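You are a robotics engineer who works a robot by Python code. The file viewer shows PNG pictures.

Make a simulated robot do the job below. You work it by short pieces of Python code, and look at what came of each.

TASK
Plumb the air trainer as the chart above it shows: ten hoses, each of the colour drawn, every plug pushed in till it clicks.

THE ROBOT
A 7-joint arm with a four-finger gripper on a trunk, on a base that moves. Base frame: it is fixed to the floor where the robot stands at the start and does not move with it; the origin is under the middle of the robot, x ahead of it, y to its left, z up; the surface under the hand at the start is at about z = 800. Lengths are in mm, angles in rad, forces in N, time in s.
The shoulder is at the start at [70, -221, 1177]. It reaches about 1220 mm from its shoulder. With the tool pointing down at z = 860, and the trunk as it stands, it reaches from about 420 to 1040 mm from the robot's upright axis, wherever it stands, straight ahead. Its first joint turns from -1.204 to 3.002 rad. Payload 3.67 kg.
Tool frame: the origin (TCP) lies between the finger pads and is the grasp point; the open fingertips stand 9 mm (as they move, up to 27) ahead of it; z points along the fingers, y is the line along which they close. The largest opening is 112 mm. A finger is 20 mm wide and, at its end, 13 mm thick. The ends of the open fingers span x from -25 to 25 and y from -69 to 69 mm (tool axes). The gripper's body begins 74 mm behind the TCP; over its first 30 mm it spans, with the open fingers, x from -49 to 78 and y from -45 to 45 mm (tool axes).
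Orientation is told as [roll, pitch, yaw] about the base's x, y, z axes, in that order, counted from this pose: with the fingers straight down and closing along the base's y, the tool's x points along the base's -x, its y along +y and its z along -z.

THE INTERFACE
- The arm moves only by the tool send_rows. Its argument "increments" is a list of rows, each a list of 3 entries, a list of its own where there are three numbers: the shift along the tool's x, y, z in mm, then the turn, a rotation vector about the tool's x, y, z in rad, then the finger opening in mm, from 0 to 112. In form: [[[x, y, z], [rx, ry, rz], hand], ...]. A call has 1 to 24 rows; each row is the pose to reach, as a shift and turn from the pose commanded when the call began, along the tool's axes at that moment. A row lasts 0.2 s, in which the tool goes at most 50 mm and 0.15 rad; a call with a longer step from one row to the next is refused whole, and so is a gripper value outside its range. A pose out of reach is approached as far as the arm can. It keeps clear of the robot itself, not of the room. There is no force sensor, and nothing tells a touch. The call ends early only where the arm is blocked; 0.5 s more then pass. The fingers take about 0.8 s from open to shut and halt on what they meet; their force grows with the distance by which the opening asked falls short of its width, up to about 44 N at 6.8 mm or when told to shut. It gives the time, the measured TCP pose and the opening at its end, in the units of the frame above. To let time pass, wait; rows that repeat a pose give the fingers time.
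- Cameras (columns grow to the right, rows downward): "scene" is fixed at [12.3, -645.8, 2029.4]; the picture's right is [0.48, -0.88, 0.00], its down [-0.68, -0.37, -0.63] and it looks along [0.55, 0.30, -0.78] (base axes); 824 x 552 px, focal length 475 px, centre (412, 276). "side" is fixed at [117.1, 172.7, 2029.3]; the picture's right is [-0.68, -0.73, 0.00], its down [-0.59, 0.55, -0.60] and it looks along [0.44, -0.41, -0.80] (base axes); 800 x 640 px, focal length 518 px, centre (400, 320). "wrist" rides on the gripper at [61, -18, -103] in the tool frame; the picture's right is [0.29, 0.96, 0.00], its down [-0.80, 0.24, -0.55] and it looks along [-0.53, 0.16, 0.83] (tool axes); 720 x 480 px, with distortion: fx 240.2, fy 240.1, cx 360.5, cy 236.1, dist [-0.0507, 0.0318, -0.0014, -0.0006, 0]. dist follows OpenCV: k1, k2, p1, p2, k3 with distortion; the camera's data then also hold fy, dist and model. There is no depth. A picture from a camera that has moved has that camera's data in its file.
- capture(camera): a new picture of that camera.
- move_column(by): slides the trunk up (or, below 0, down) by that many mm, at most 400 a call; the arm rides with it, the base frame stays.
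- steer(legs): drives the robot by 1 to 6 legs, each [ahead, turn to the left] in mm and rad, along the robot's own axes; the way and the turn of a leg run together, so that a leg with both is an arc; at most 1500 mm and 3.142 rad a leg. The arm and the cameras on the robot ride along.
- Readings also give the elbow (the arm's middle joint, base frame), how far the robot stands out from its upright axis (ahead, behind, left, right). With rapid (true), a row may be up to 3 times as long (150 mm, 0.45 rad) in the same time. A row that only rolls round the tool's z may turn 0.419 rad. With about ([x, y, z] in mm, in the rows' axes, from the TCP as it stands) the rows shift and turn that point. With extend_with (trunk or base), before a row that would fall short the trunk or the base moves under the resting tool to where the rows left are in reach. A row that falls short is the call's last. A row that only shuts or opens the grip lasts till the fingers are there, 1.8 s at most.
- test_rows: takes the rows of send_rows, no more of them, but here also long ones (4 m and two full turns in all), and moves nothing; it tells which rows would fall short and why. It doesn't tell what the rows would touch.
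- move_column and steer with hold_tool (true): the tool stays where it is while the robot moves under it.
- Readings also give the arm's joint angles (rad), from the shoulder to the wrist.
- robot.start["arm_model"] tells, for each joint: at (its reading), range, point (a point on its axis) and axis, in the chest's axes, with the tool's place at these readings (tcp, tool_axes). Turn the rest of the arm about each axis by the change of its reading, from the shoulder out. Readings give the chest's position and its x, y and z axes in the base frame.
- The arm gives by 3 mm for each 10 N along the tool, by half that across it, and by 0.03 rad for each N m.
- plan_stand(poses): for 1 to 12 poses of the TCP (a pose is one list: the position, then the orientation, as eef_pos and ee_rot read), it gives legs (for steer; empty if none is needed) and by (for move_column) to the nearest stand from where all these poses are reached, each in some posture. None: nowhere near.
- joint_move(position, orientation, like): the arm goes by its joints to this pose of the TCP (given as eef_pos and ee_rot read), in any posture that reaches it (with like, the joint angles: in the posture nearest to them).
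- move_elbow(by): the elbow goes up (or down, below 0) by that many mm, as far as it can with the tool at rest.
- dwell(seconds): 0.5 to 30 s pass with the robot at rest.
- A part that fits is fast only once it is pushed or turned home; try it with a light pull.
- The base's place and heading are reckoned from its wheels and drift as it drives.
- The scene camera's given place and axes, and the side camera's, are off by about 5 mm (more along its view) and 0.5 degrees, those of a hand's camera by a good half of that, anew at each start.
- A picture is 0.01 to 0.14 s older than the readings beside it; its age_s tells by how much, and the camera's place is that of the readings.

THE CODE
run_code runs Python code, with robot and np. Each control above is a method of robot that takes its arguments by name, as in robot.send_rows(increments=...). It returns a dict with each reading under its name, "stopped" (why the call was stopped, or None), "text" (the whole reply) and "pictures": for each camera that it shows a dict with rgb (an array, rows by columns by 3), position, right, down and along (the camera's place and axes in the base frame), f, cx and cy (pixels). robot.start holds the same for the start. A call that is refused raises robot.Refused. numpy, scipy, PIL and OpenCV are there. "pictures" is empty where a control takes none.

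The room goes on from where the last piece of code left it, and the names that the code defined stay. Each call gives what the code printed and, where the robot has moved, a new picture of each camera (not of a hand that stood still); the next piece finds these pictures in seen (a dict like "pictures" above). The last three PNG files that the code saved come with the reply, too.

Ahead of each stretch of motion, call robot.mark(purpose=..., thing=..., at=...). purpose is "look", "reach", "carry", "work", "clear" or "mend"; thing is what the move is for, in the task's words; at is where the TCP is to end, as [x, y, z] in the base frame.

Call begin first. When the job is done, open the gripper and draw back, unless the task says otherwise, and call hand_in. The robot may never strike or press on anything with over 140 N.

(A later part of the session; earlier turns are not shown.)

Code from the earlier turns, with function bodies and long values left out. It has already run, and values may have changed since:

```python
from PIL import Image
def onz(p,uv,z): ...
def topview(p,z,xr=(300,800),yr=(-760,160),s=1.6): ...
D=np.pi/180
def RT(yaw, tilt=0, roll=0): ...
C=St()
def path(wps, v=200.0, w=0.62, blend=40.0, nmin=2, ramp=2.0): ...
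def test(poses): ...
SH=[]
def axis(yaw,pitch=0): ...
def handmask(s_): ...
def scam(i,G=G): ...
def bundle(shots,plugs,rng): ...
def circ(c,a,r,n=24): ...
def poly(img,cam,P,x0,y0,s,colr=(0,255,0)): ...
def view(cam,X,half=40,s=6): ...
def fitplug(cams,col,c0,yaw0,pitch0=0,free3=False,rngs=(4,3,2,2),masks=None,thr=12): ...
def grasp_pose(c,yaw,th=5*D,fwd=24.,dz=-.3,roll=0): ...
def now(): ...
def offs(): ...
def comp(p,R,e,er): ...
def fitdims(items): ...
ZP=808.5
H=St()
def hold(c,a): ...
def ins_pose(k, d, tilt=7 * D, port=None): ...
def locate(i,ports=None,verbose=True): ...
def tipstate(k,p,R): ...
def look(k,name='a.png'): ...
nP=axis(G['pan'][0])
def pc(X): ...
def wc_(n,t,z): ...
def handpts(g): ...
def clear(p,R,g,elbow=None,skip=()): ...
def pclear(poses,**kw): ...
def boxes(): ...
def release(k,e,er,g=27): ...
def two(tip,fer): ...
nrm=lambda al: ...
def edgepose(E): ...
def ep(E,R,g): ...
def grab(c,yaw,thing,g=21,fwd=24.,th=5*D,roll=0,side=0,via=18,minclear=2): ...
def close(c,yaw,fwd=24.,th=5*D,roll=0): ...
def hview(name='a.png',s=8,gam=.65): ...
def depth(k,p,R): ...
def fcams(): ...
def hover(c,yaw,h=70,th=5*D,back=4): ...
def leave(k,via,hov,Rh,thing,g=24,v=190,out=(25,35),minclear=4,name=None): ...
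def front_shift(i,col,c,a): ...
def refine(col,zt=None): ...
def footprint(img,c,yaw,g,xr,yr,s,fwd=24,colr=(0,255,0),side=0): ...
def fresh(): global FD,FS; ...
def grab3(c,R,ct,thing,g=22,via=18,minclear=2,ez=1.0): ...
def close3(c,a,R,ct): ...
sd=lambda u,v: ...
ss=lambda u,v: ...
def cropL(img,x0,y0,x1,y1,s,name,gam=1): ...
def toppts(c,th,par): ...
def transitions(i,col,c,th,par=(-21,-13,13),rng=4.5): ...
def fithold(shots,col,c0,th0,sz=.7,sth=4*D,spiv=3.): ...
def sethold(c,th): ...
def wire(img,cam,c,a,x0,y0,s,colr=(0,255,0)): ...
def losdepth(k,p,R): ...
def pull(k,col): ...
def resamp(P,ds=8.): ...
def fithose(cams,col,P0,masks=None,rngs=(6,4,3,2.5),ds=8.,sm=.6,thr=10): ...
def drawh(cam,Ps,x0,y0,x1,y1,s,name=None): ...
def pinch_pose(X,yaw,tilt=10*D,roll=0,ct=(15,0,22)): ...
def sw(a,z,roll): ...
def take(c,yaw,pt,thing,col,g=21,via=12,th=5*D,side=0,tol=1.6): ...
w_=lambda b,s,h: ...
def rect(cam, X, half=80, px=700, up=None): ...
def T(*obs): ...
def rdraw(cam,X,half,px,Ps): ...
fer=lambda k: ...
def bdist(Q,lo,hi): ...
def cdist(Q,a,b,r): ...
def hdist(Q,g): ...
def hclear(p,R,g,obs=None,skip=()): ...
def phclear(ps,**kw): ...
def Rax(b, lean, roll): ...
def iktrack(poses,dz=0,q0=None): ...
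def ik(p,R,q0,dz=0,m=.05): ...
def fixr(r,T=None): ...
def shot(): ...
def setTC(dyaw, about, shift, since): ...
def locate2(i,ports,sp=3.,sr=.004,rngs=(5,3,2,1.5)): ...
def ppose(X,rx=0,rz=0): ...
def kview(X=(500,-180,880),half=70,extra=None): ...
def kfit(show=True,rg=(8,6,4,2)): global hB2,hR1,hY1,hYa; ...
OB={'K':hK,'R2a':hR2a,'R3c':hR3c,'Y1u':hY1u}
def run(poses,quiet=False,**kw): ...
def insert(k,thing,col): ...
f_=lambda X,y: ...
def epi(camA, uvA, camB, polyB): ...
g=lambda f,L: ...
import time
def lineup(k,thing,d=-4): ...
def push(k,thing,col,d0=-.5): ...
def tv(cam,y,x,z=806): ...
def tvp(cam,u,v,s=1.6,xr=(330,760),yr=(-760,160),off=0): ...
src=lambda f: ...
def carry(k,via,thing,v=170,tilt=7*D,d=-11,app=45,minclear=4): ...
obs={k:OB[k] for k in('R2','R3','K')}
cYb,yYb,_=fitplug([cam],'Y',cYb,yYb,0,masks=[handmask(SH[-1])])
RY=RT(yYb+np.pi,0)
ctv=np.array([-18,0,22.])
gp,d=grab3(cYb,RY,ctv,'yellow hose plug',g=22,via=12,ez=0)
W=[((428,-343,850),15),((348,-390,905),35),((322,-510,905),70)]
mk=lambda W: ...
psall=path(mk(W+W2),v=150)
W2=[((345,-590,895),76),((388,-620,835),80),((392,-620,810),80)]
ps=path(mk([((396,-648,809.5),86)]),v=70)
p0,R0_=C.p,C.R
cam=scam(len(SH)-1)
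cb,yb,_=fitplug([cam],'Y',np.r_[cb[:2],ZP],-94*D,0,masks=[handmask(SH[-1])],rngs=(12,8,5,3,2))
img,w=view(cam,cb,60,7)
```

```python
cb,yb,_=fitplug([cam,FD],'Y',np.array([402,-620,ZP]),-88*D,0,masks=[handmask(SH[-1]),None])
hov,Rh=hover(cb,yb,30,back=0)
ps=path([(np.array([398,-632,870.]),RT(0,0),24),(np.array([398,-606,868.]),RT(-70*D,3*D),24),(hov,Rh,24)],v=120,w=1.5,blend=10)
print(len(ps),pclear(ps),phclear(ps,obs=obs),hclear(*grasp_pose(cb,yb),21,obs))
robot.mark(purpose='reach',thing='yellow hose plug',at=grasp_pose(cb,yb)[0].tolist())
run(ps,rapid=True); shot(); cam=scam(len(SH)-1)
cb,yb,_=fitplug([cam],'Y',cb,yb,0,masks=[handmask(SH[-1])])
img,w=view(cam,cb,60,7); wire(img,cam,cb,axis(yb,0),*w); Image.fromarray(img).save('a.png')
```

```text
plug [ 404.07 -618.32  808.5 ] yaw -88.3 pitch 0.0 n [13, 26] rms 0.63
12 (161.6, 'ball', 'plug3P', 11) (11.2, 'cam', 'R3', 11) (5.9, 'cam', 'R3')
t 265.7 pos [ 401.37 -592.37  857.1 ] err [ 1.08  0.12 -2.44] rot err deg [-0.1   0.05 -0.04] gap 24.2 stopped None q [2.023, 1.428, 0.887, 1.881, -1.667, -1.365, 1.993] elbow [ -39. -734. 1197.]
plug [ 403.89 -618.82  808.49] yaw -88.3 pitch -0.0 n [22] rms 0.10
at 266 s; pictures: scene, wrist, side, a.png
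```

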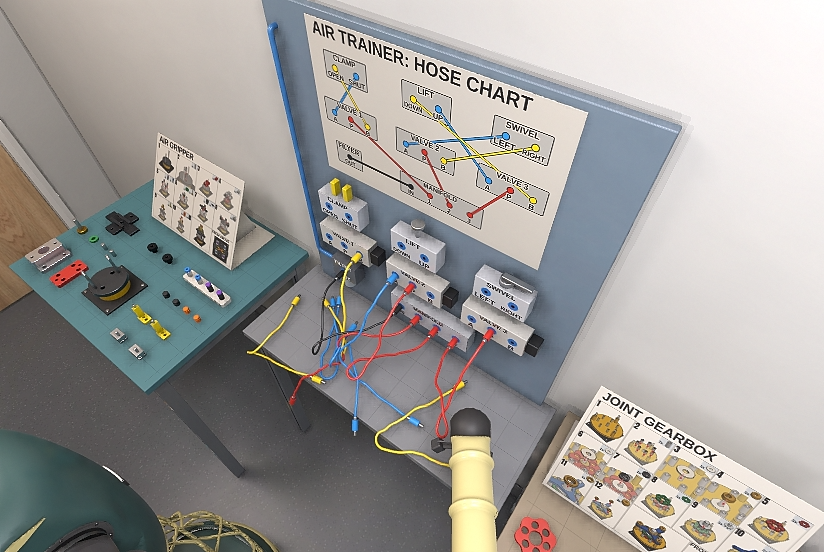

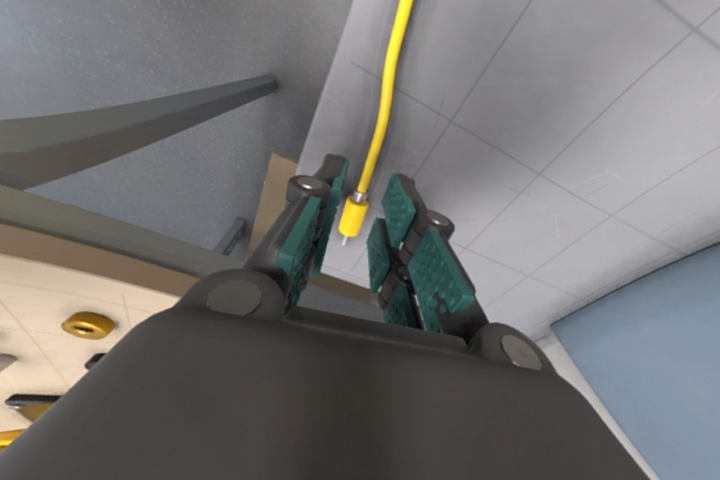

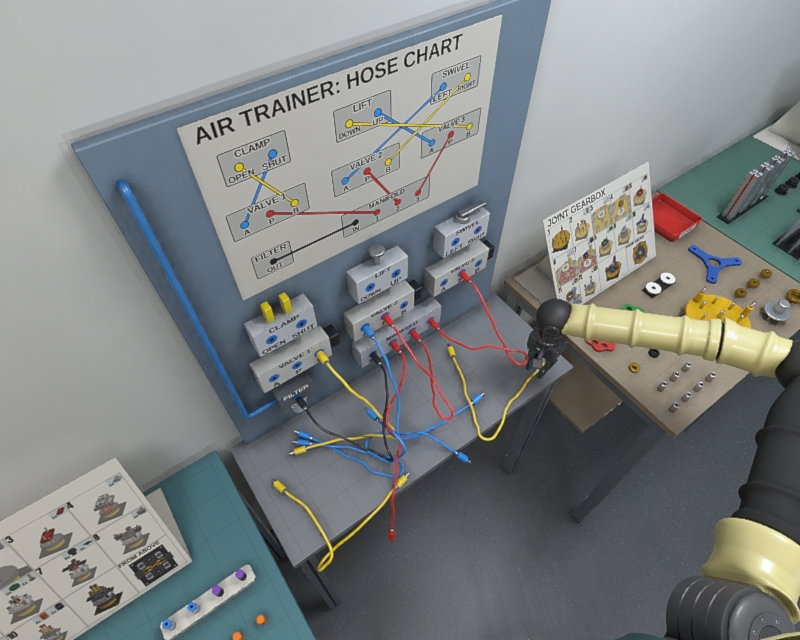

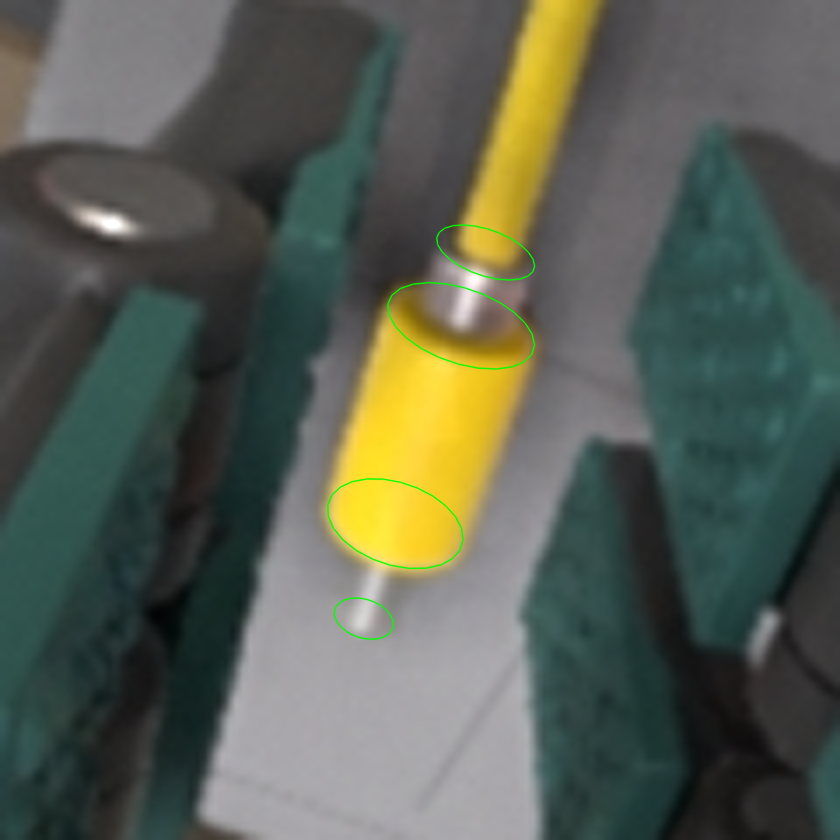

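```python
take(cb,yb,0,'yellow hose plug','Y')
p0,R0_=C.p,C.R
ps=path([(p0+[-22,0,40],R0_,6),(np.array([270,-575,1000.]),RT(-85*D,6*D),6),(np.array([240,-560,1180.]),RT(-70*D,7*D),6)],v=170); print(pclear(ps),phclear(ps,obs=obs))
test(ps+path([(np.array([250,-560,1290.]),RT(-40*D,7*D),6)],v=2000,w=10)[-1:])
robot.mark(purpose='carry',thing='yellow hose plug',at=ins_pose('3B',-11)[0].tolist())
run(ps); shot(); fresh()
Image.fromarray(np.hstack([rect(cm,np.array([400,-480,920.]),300,760)[0] for cm in (FD,FS)])).save('b.png')
```

```text
clearance (160.1, 'ball', 'plug3P', 2)
off target [ 0.75 -1.43  0.19]
t 267.7 pos [ 402.17 -592.67  828.4 ] err [ 0.57 -1.52  0.34] rot err deg [ 0.05 -0.06  0.17] gap 15.7 stopped None q [1.99, 1.41, 0.857, 1.866, -1.679, -1.299, 1.997] elbow [ -32. -729. 1195.]
off target [-0.24  0.12 -0.35]
held [-24.16   0.    22.88] 4.977293074841812
in hand [-23.39  23.04] angle 5.6 [-0.5   0.48  0.04  0.13  0.26  0.26]
(166.2, 'ball', 'plug3P', 0) (11.1, 'cam', 'R3', 0)
every row is in reach
t 271.7 pos [ 242.44 -560.01 1180.9 ] err [ 2.44 -0.01  0.9 ] rot err deg [ 0.19  0.01 -0.07] gap 15.7 stopped None q [1.731, 1.644, 1.937, 2.166, -1.396, -2.03, 1.752] elbow [-147. -745. 1189.]
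at 272 s; pictures: scene, wrist, side, a.png, b.png
```

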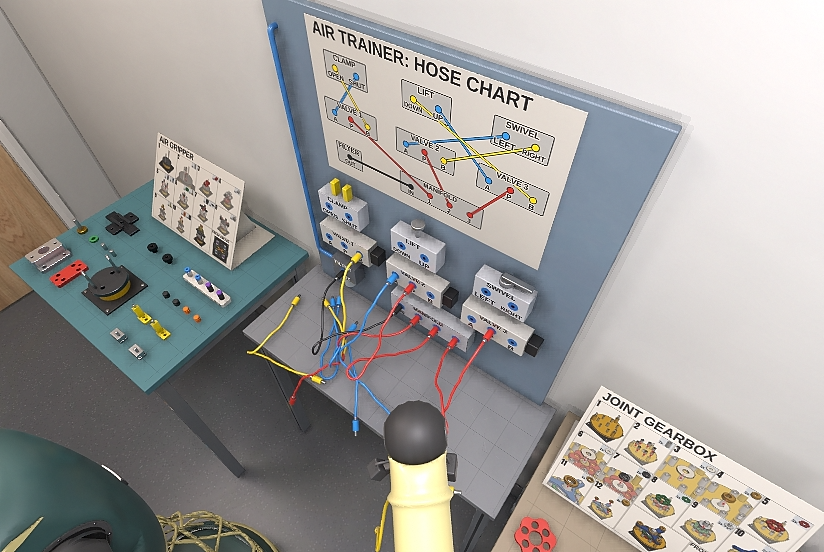

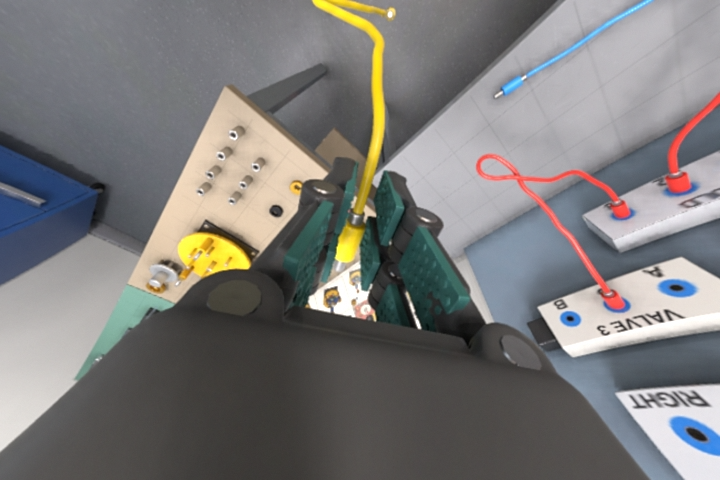

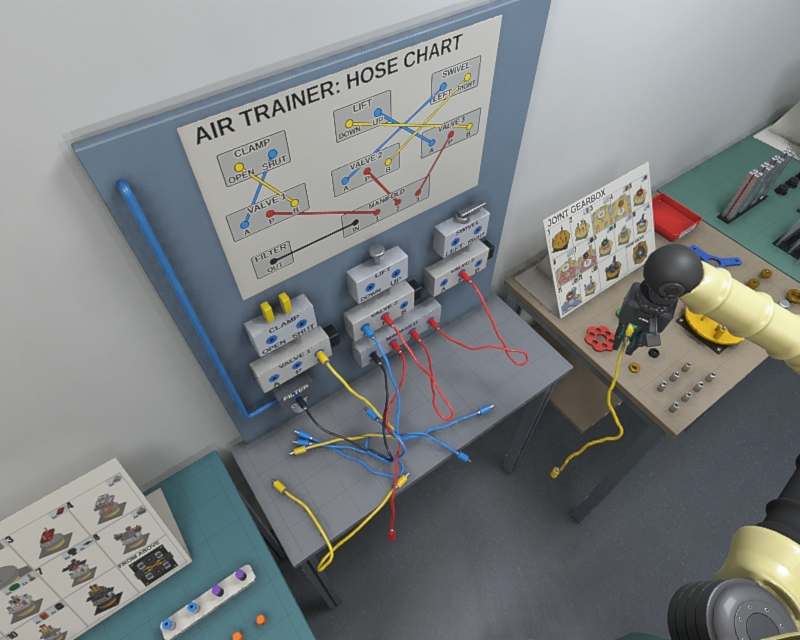

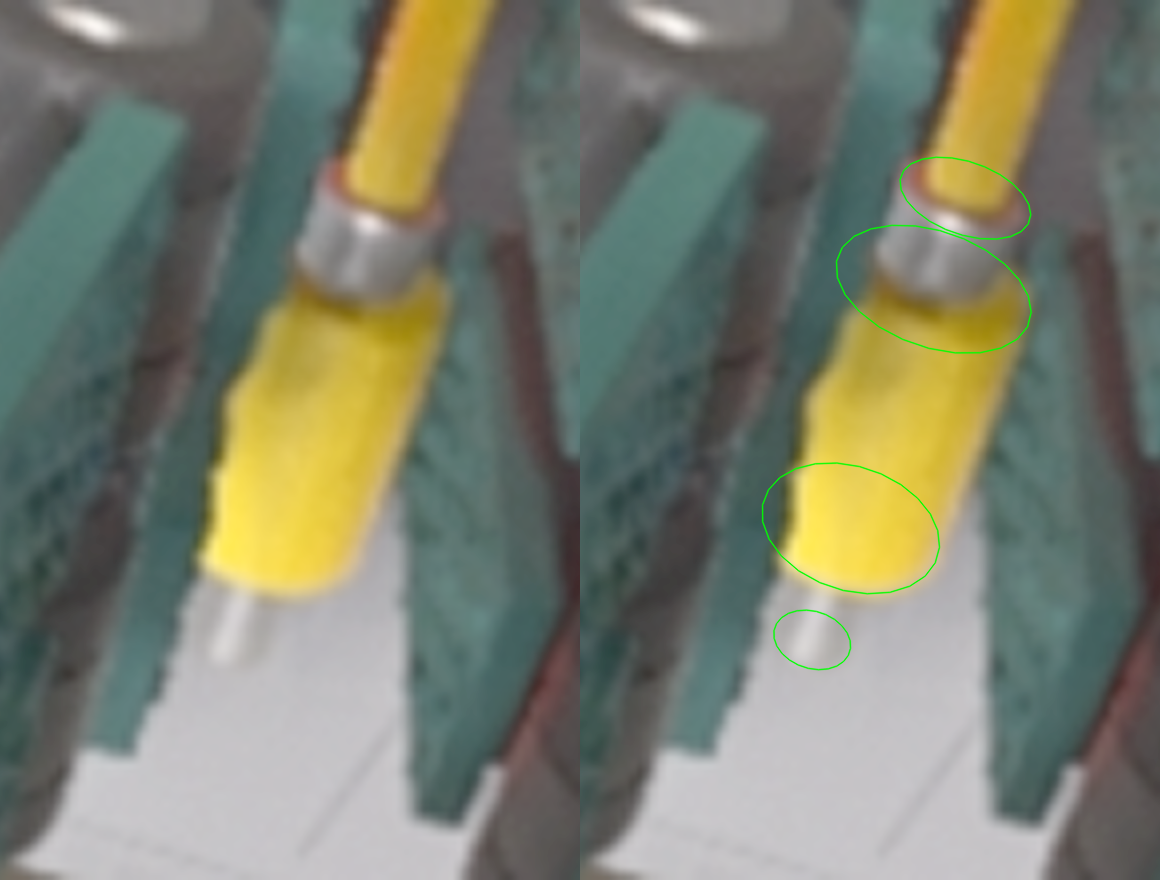

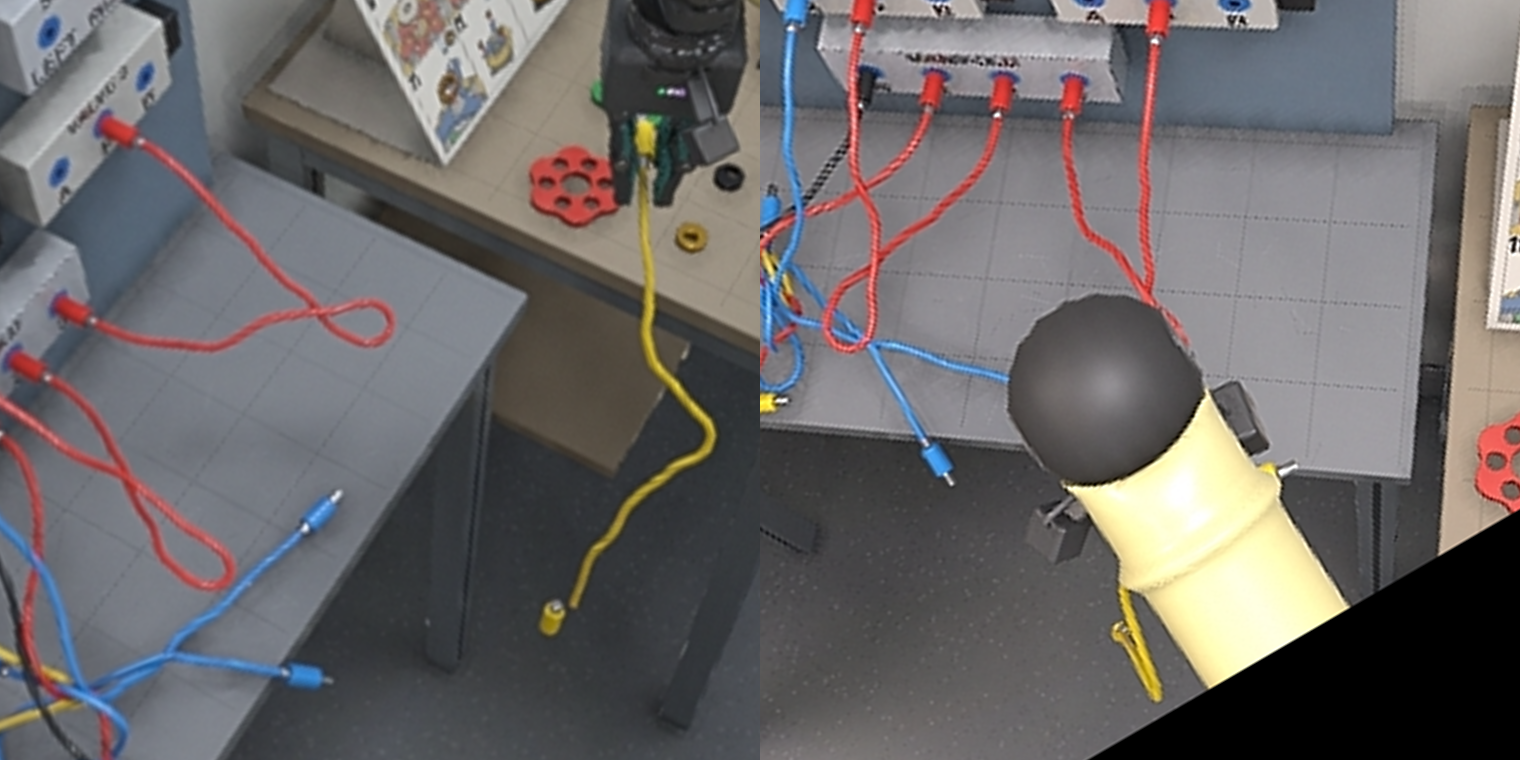

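```python
time.sleep(1.0); fresh(); shot()
Image.fromarray(np.hstack([rect(cm,np.array([250,-470,850.]),250,620)[0] for cm in (FD,FS,scam(len(SH)-1))])).save('b.png')
```

```text
at 275 s; pictures: b.png
```

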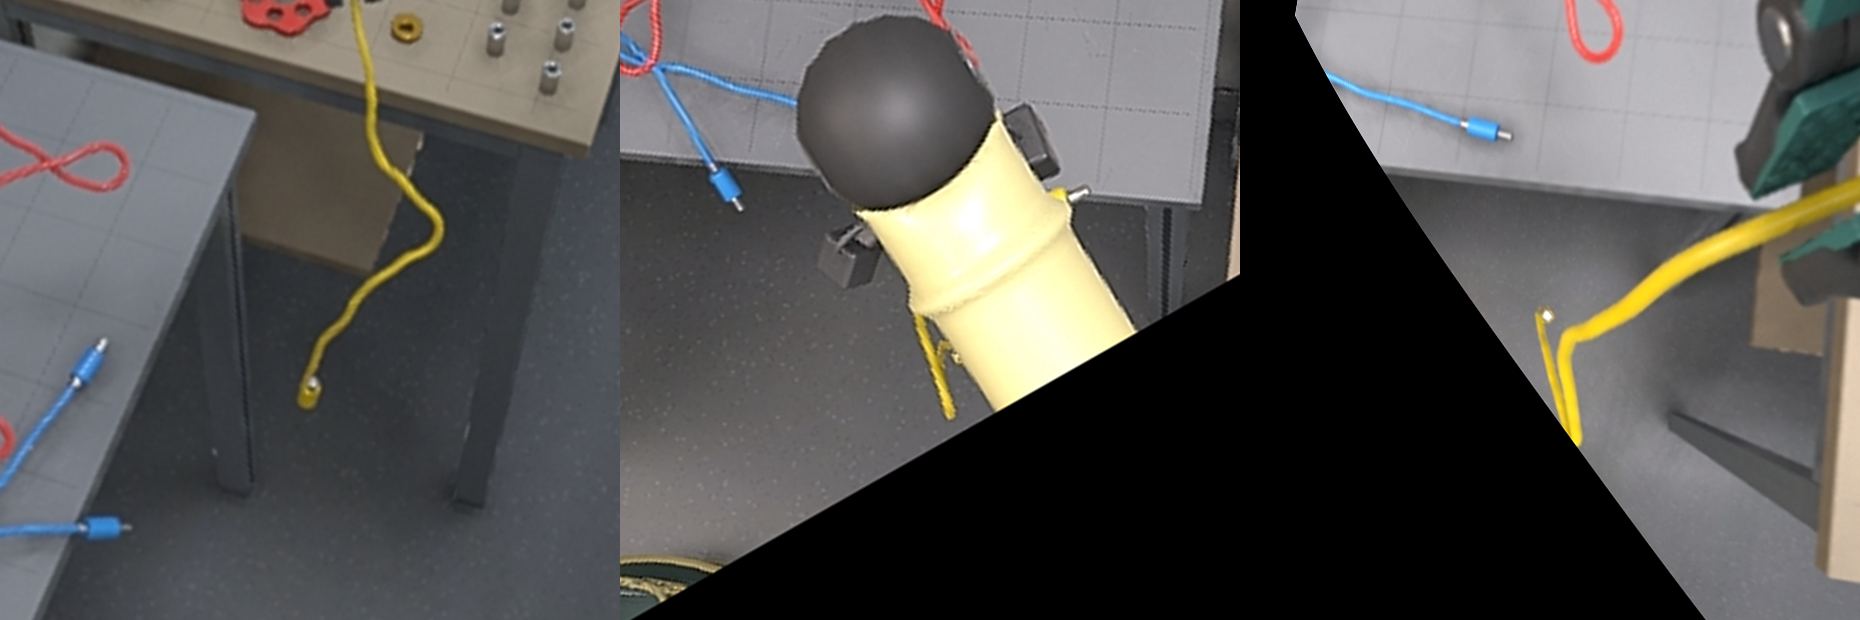

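```python
sethold(*fithold([len(SH)-1],'Y',H.c.copy(),H.th,sz=.7,sth=2.5*D)); tl=max(H.th+.5*D,6.5*D)
via=[(np.array([300,-590,1160.]),RT(-15*D,7*D)),(np.array([440,-578,1118.]),RT(-7.5*D,7*D))]
carry('3B',via,'yellow hose plug',tilt=tl,v=140); fresh()
Image.fromarray(np.hstack([rect(cm,np.array([420,-540,880.]),250,760)[0] for cm in (FD,FS)])).save('b.png')
```

```text
in hand [-23.34  23.03] angle 5.3 [-0.48  0.59 -0.05  0.03 -0.11  0.02]
20 clearance (27.8, 'bulge', 'top', 19)
t 279.7 pos [ 572.96 -564.39 1093.6 ] err [ 0.68 -0.05  0.47] rot err deg [ 0.04 -0.15  0.12] gap 15.7 stopped None q [1.567, 1.166, 1.827, 1.522, -1.639, -1.721, 0.469] elbow [  97. -685. 1191.]
locate [-0.17  0.08 -0.25] [ 0.03  0.27 -0.1 ] bias -0.01 [('OUT', 12), ('2A', 21), ('2P', 21), ('2B', 28), ('IN', 16), ('M1', 14), ('M2', 20), ('3B', 13)] rms 0.36
tip vs 3B depth -10.4 left -0.2 up -0.4 | axis left 0.0 up 1.0 deg
at 281 s; pictures: scene, wrist, side, a.png, b.png
```

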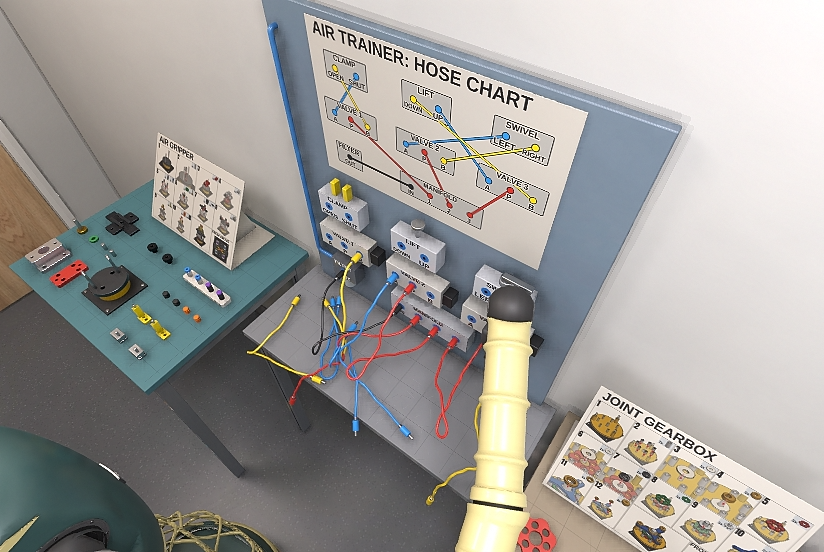

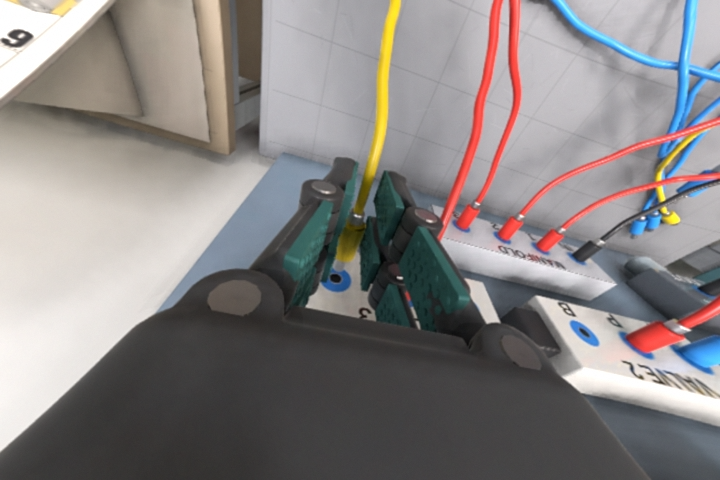

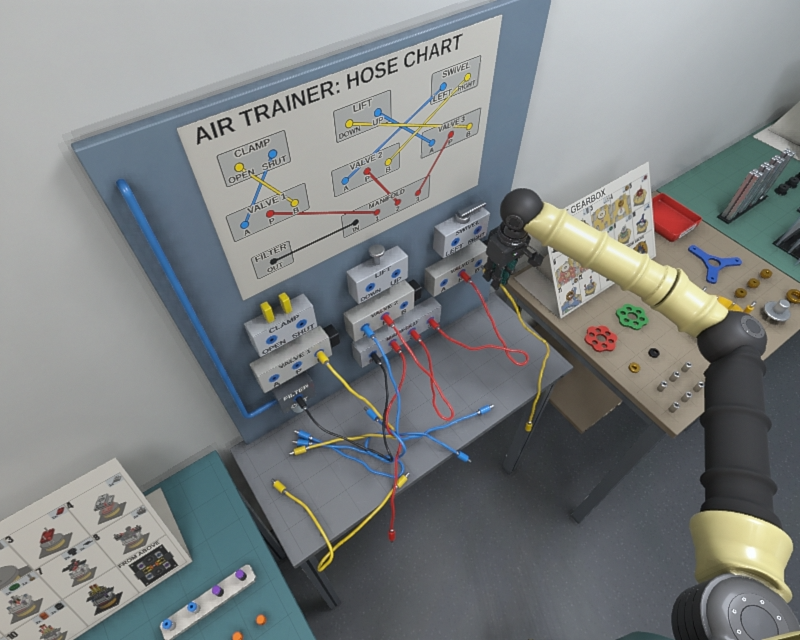

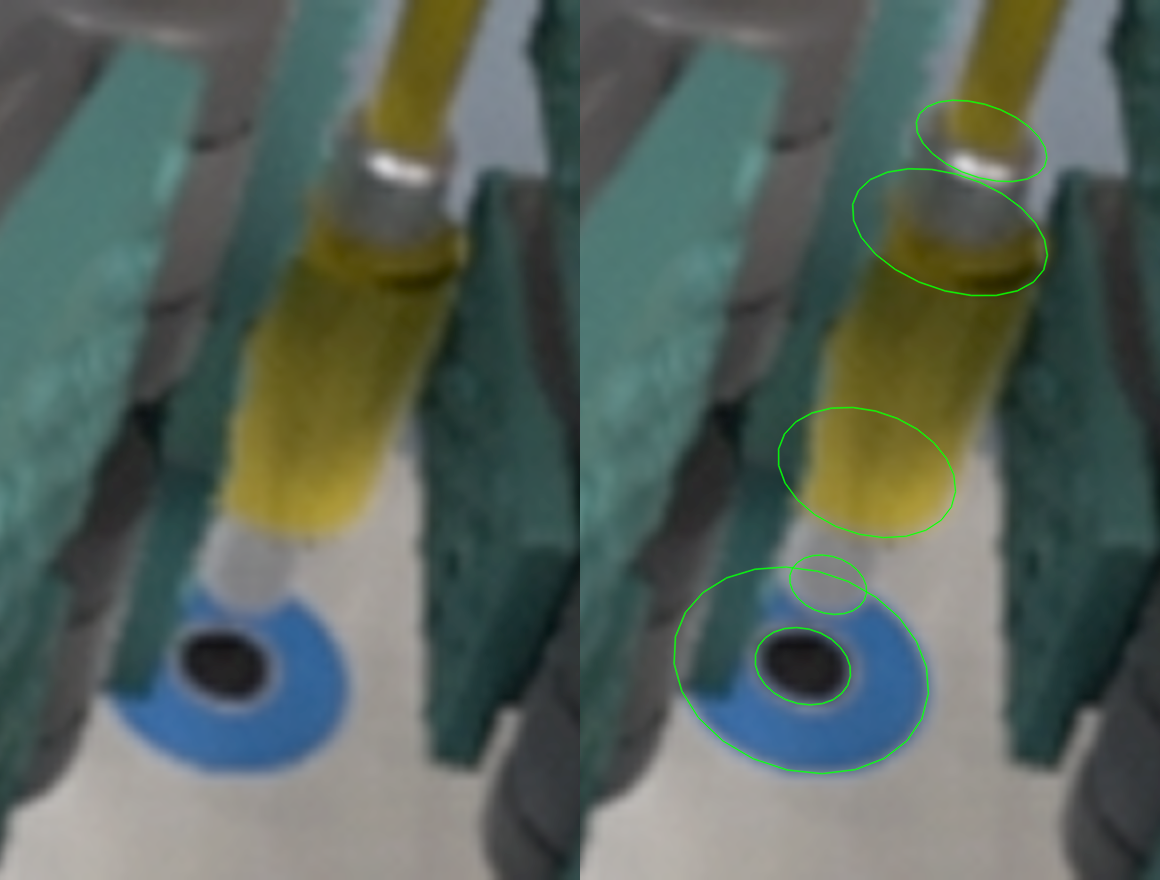

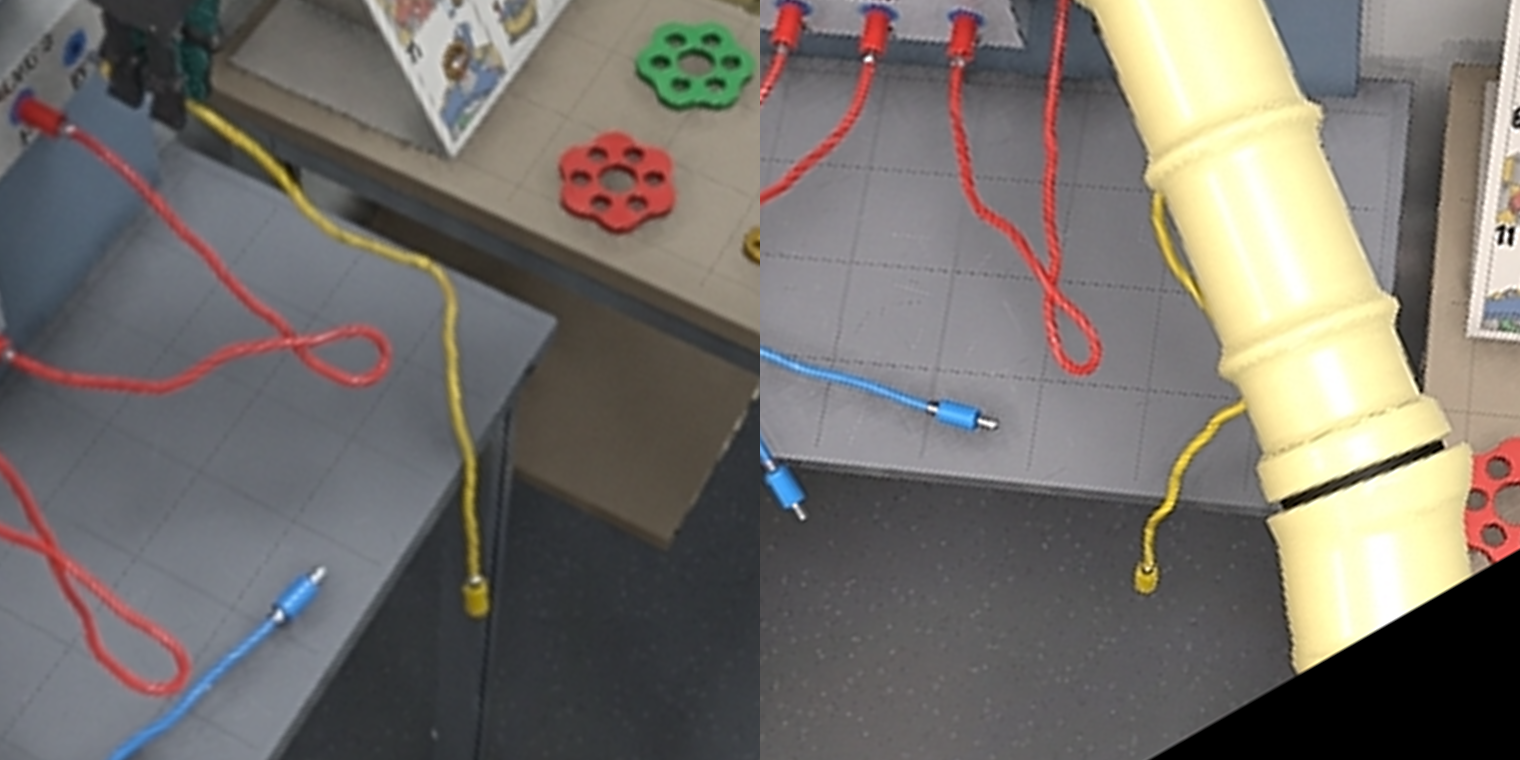

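```python
print(push('3B','yellow hose plug','Y',d0=-8))
fresh(); Image.fromarray(np.vstack([topview(FS,806,(280,760),(-760,160),1.6),topview(FD,806,(280,760),(-760,160),1.6)])).save('b.png')
```

```text
Traceback (most recent call last):
  File "code168", line 1, in <module>
    print(push('3B','yellow hose plug','Y',d0=-8))
          ~~~~^^^^^^^^^^^^^^^^^^^^^^^^^^^^^^^^^^^
  File "code119", line 4, in run
    if cl[0]<min(MINC[0],c0-.5): raise RuntimeError('too close: %s'%(cl,))
                                 ^^^^^^^^^^^^^^^^^^^^^^^^^^^^^^^^^^^^^^^^^
RuntimeError: too close: (-1.3, 'bulge', 'top', 7)
at 281 s; pictures: none, as the robot has not moved
```

```python
H.tilt=7.3*D
print(push('3B','yellow hose plug','Y',d0=-8))
fresh(); Image.fromarray(np.vstack([topview(FS,806,(280,760),(-760,160),1.6),topview(FD,806,(280,760),(-760,160),1.6)])).save('b.png')
```

```text
tip vs 3B depth 13.7 left 0.4 up 0.2 | axis left 0.1 up 1.0 deg
tip vs 3B depth 13.4 left 0.2 up 0.4 | axis left 0.0 up 2.2 deg
holds 13.69 13.43 los 13.84 13.83 gap 15.7
True
at 284 s; pictures: scene, wrist, side, a.png, b.png
```

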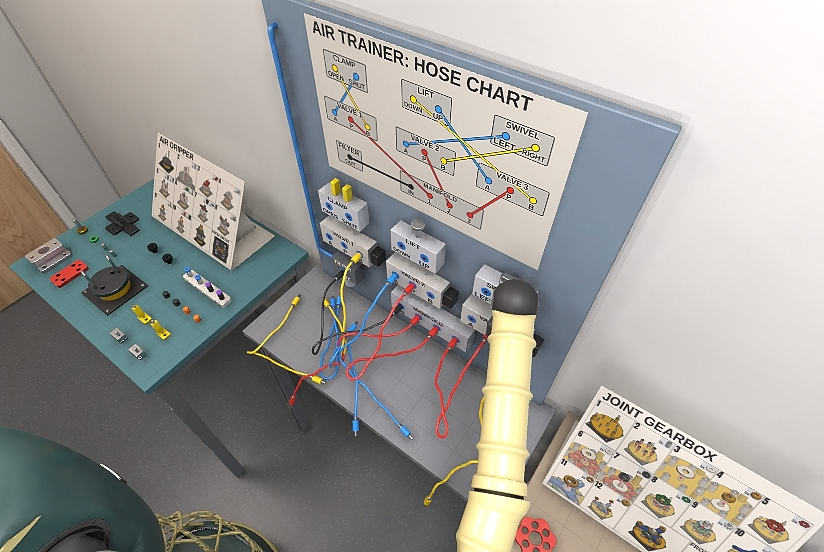

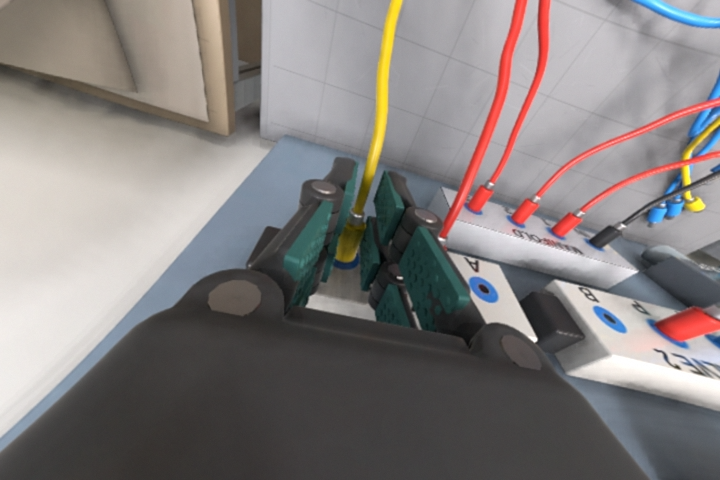

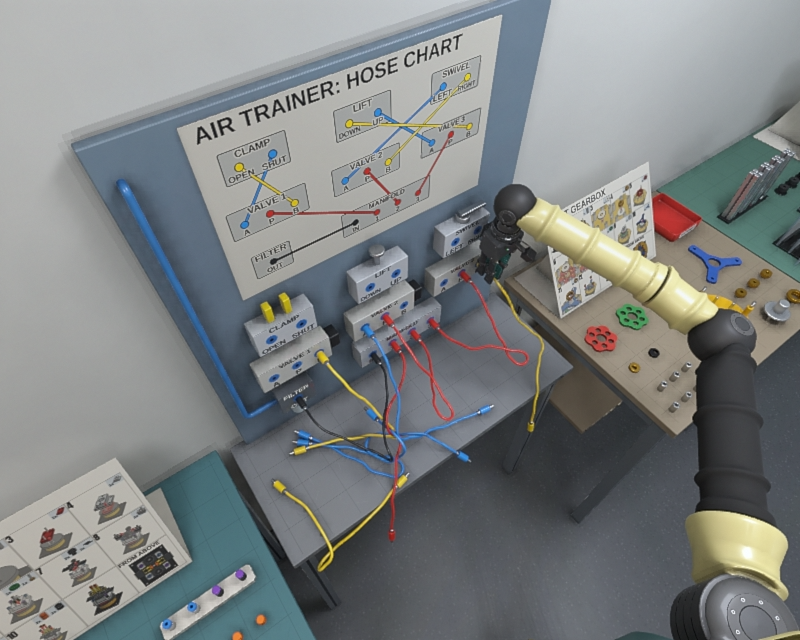

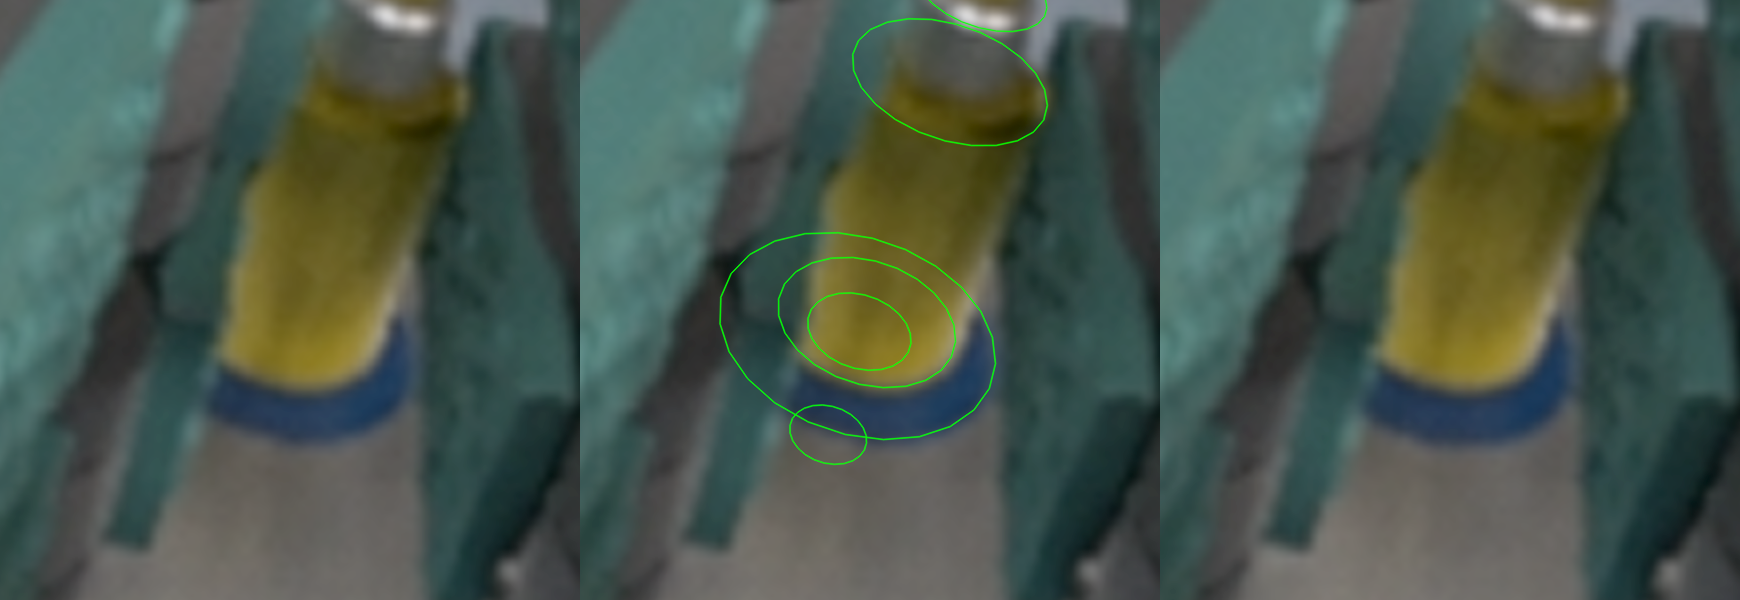

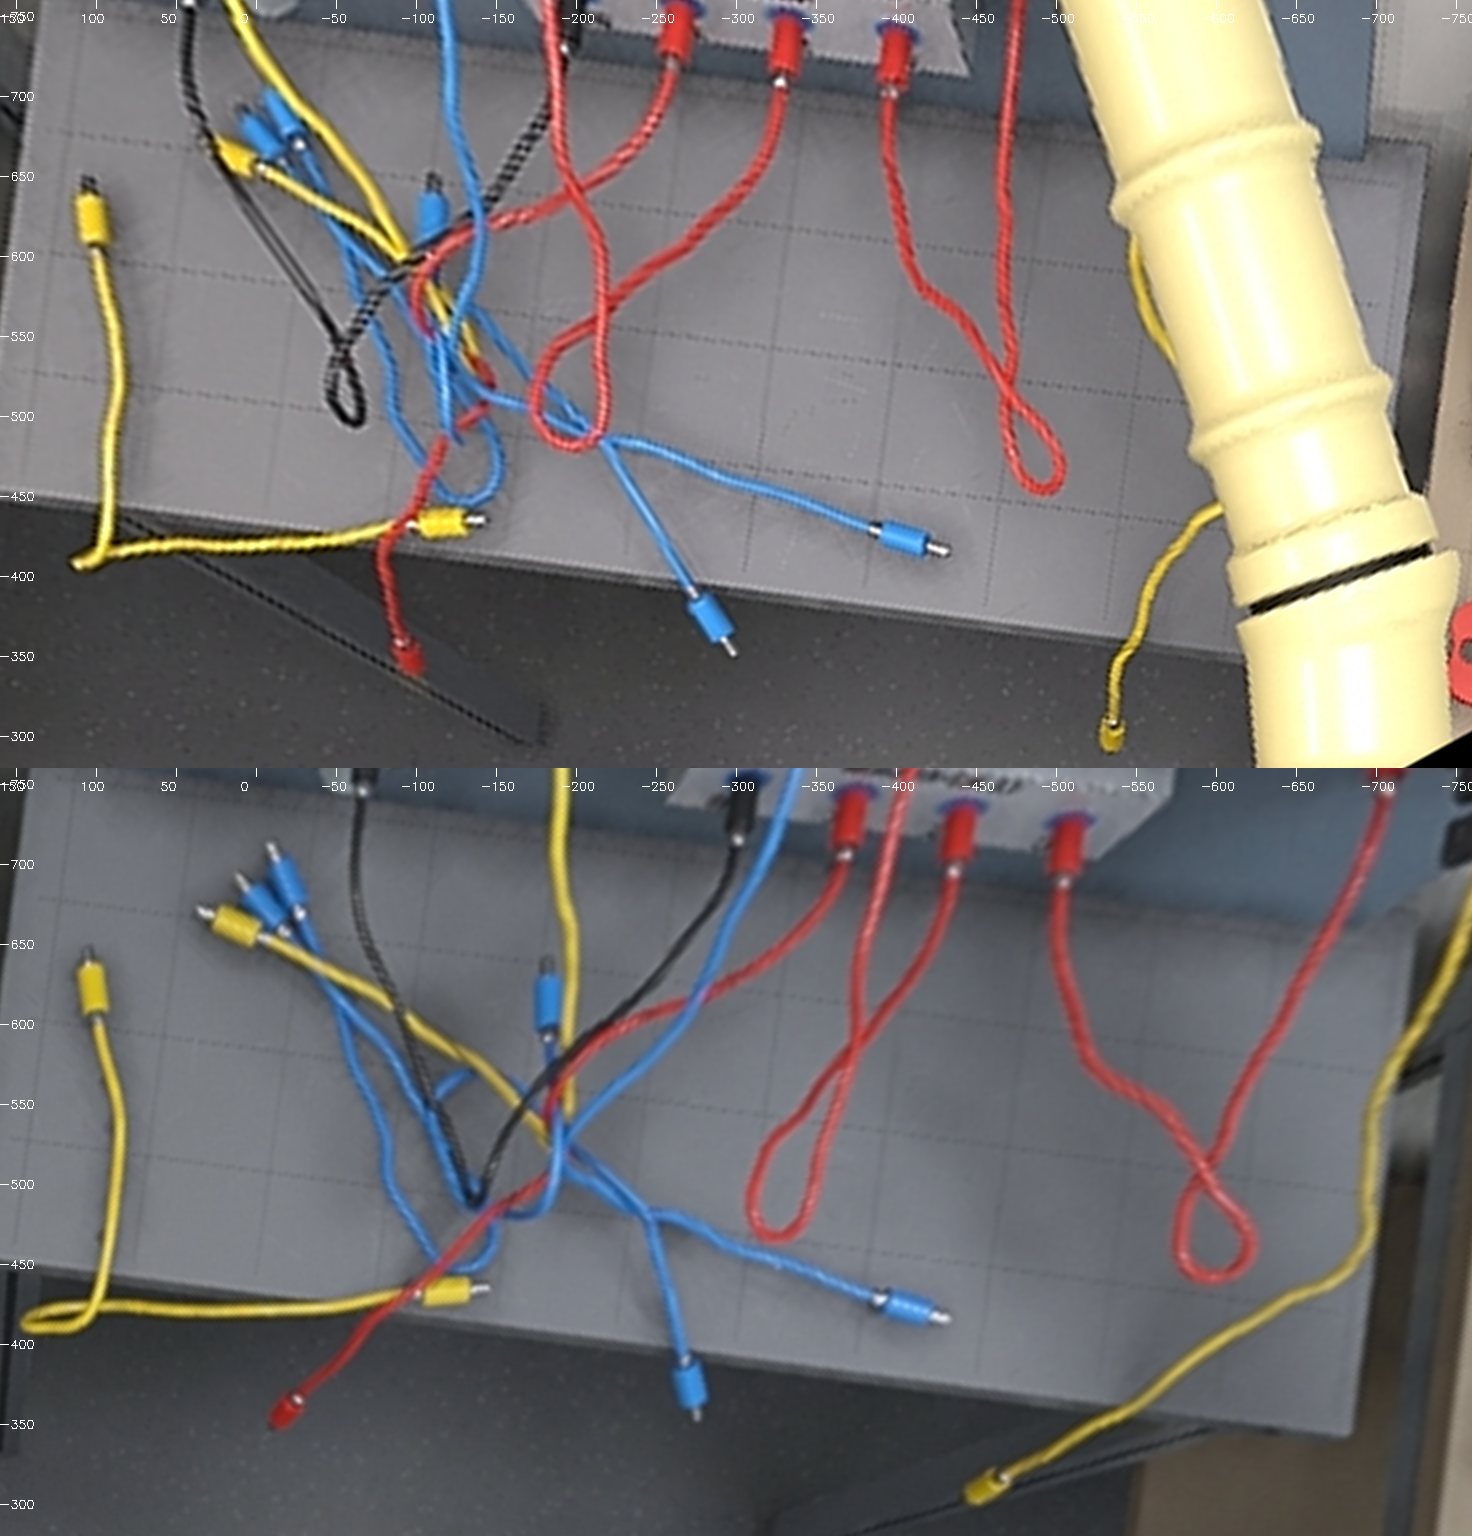

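```python
cY2,yY2,_=fitplug([FD,FS],'Y',np.array([622,102,ZP]),5*D)
print({k:v for k,v in C.last.items() if k not in('text','pictures')})
for u in [(309,252),(172,388),(160,388),(10,265),(243,332)]: print(u,np.round(onz(FS,np.array(u,float),800)))
for u in [(215,452),(290,598),(232,446),(302,602)]: print(u,np.round(onz(FD,np.array(u,float),800)))
hov,Rh=hover(cY2,yY2,45)
via=[(np.array([500,-480,1165.]),RT(-5*D,7*D)),(np.array([520,-30,1165.]),RT(3*D,6*D)),(np.array([570,100,1040.]),Rh)]
p,R=comp(*ins_pose('3B',H.home,H.tilt),H.e,H.er)
ps=path([(p-nP*25+[0,0,35],R,27)]+[(a,b,24) for a,b in via]+[(hov,Rh,24)],v=230); print(len(ps),pclear(ps[2:]),phclear(ps[2:],obs=OB)); test(ps)
```

```text
plug [621.77 102.03 808.49] yaw 3.5 pitch -0.0 n [26, 26] rms 0.57
{'stopped': None, 'time': 283.5, 'eef_pos': [np.float64(594.87), np.float64(-567.1), np.float64(1092.1)], 'ee_rot': [0.0, -0.135, -0.128], 'finger_gap': 15.7, 'joint angles': [1.58, 1.134, 1.819, 1.47, -1.656, -1.702, 0.449], 'elbow': [np.float64(112.71), np.float64(-677.73), np.float64(1192.5)], "joints allow a turn about the tool's z of": [2.443, -3.316], 'trunk travel left (down, up)': [-633.0, 207.0], 'robot x, y, heading': [-208.7, -2.2, -0.008], 'stands out': [843.0, 280.0, 300.0, 759.0], 'chest position': [np.float64(-206.5), np.float64(-0.7), np.float64(1182.3)], 'chest axes': [[np.float64(1.0000119999573334), np.float64(-0.0009999706667114666), np.float64(-0.0007)], [np.float64(0.0009999706667114668), np.float64(1.0000119999573334), np.float64(0.0008)], [np.float64(0.0007031943914741401), np.float64(-0.000797193607475194), np.float64(1.0)]]}
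(309, 252) [814. 192. 800.]
(172, 388) [220. 221. 800.]
(160, 388) [204. 251. 800.]
(10, 265) [ 282. 1038.  800.]
(243, 332) [456. 172. 800.]
(215, 452) [803. 169. 800.]
(290, 598) [412. 223. 800.]
(232, 446) [788. 129. 800.]
(302, 602) [388. 209. 800.]
23 (62.3, 'tip', 'plug3B', 0) (59.3, 'tip', 'R3', 0)
every row is in reach
at 284 s; pictures: scene, wrist, side
```

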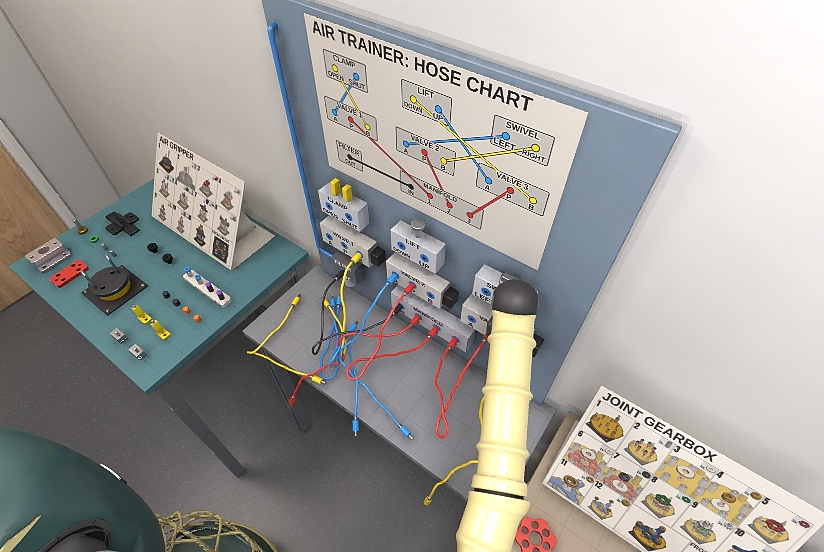

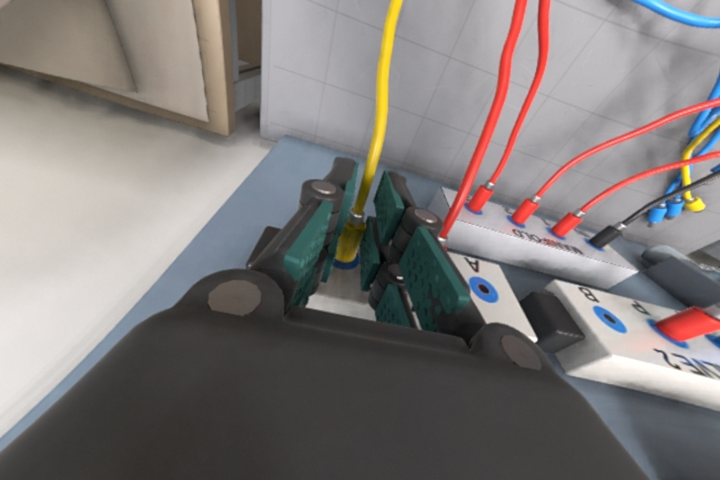

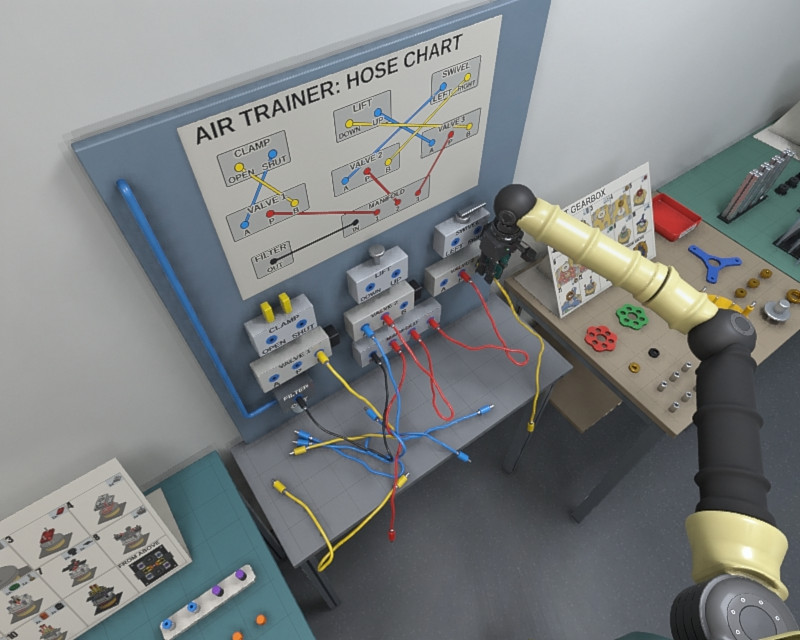

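```python
leave('3B',via,hov,Rh,'yellow hose plug',name='yellow hose plug',v=230)
cam=scam(len(SH)-1); fresh()
cY2,yY2,_=fitplug([cam],'Y',cY2,yY2,0,masks=[handmask(SH[-1])],rngs=(6,4,3,2))
img,w=view(cam,cY2,60,7); wire(img,cam,cY2,axis(yY2,0),*w); Image.fromarray(img).save('a.png')
```

```text
23 clearance (61.6, 'tip', 'plug3P', 0)
t 289.9 pos [594.72  96.31 877.3 ] err [ 2.64 -0.9   2.76] rot err deg [-0.01  0.13  0.12] gap 24.0 stopped None q [1.517, 0.286, 1.466, 1.484, -1.689, -1.412, 1.147] elbow [ 370. -334. 1157.]
plug [619.66 102.03 808.49] yaw 8.3 pitch -0.0 n [24] rms 0.14
at 290 s; pictures: scene, wrist, side, a.png
```

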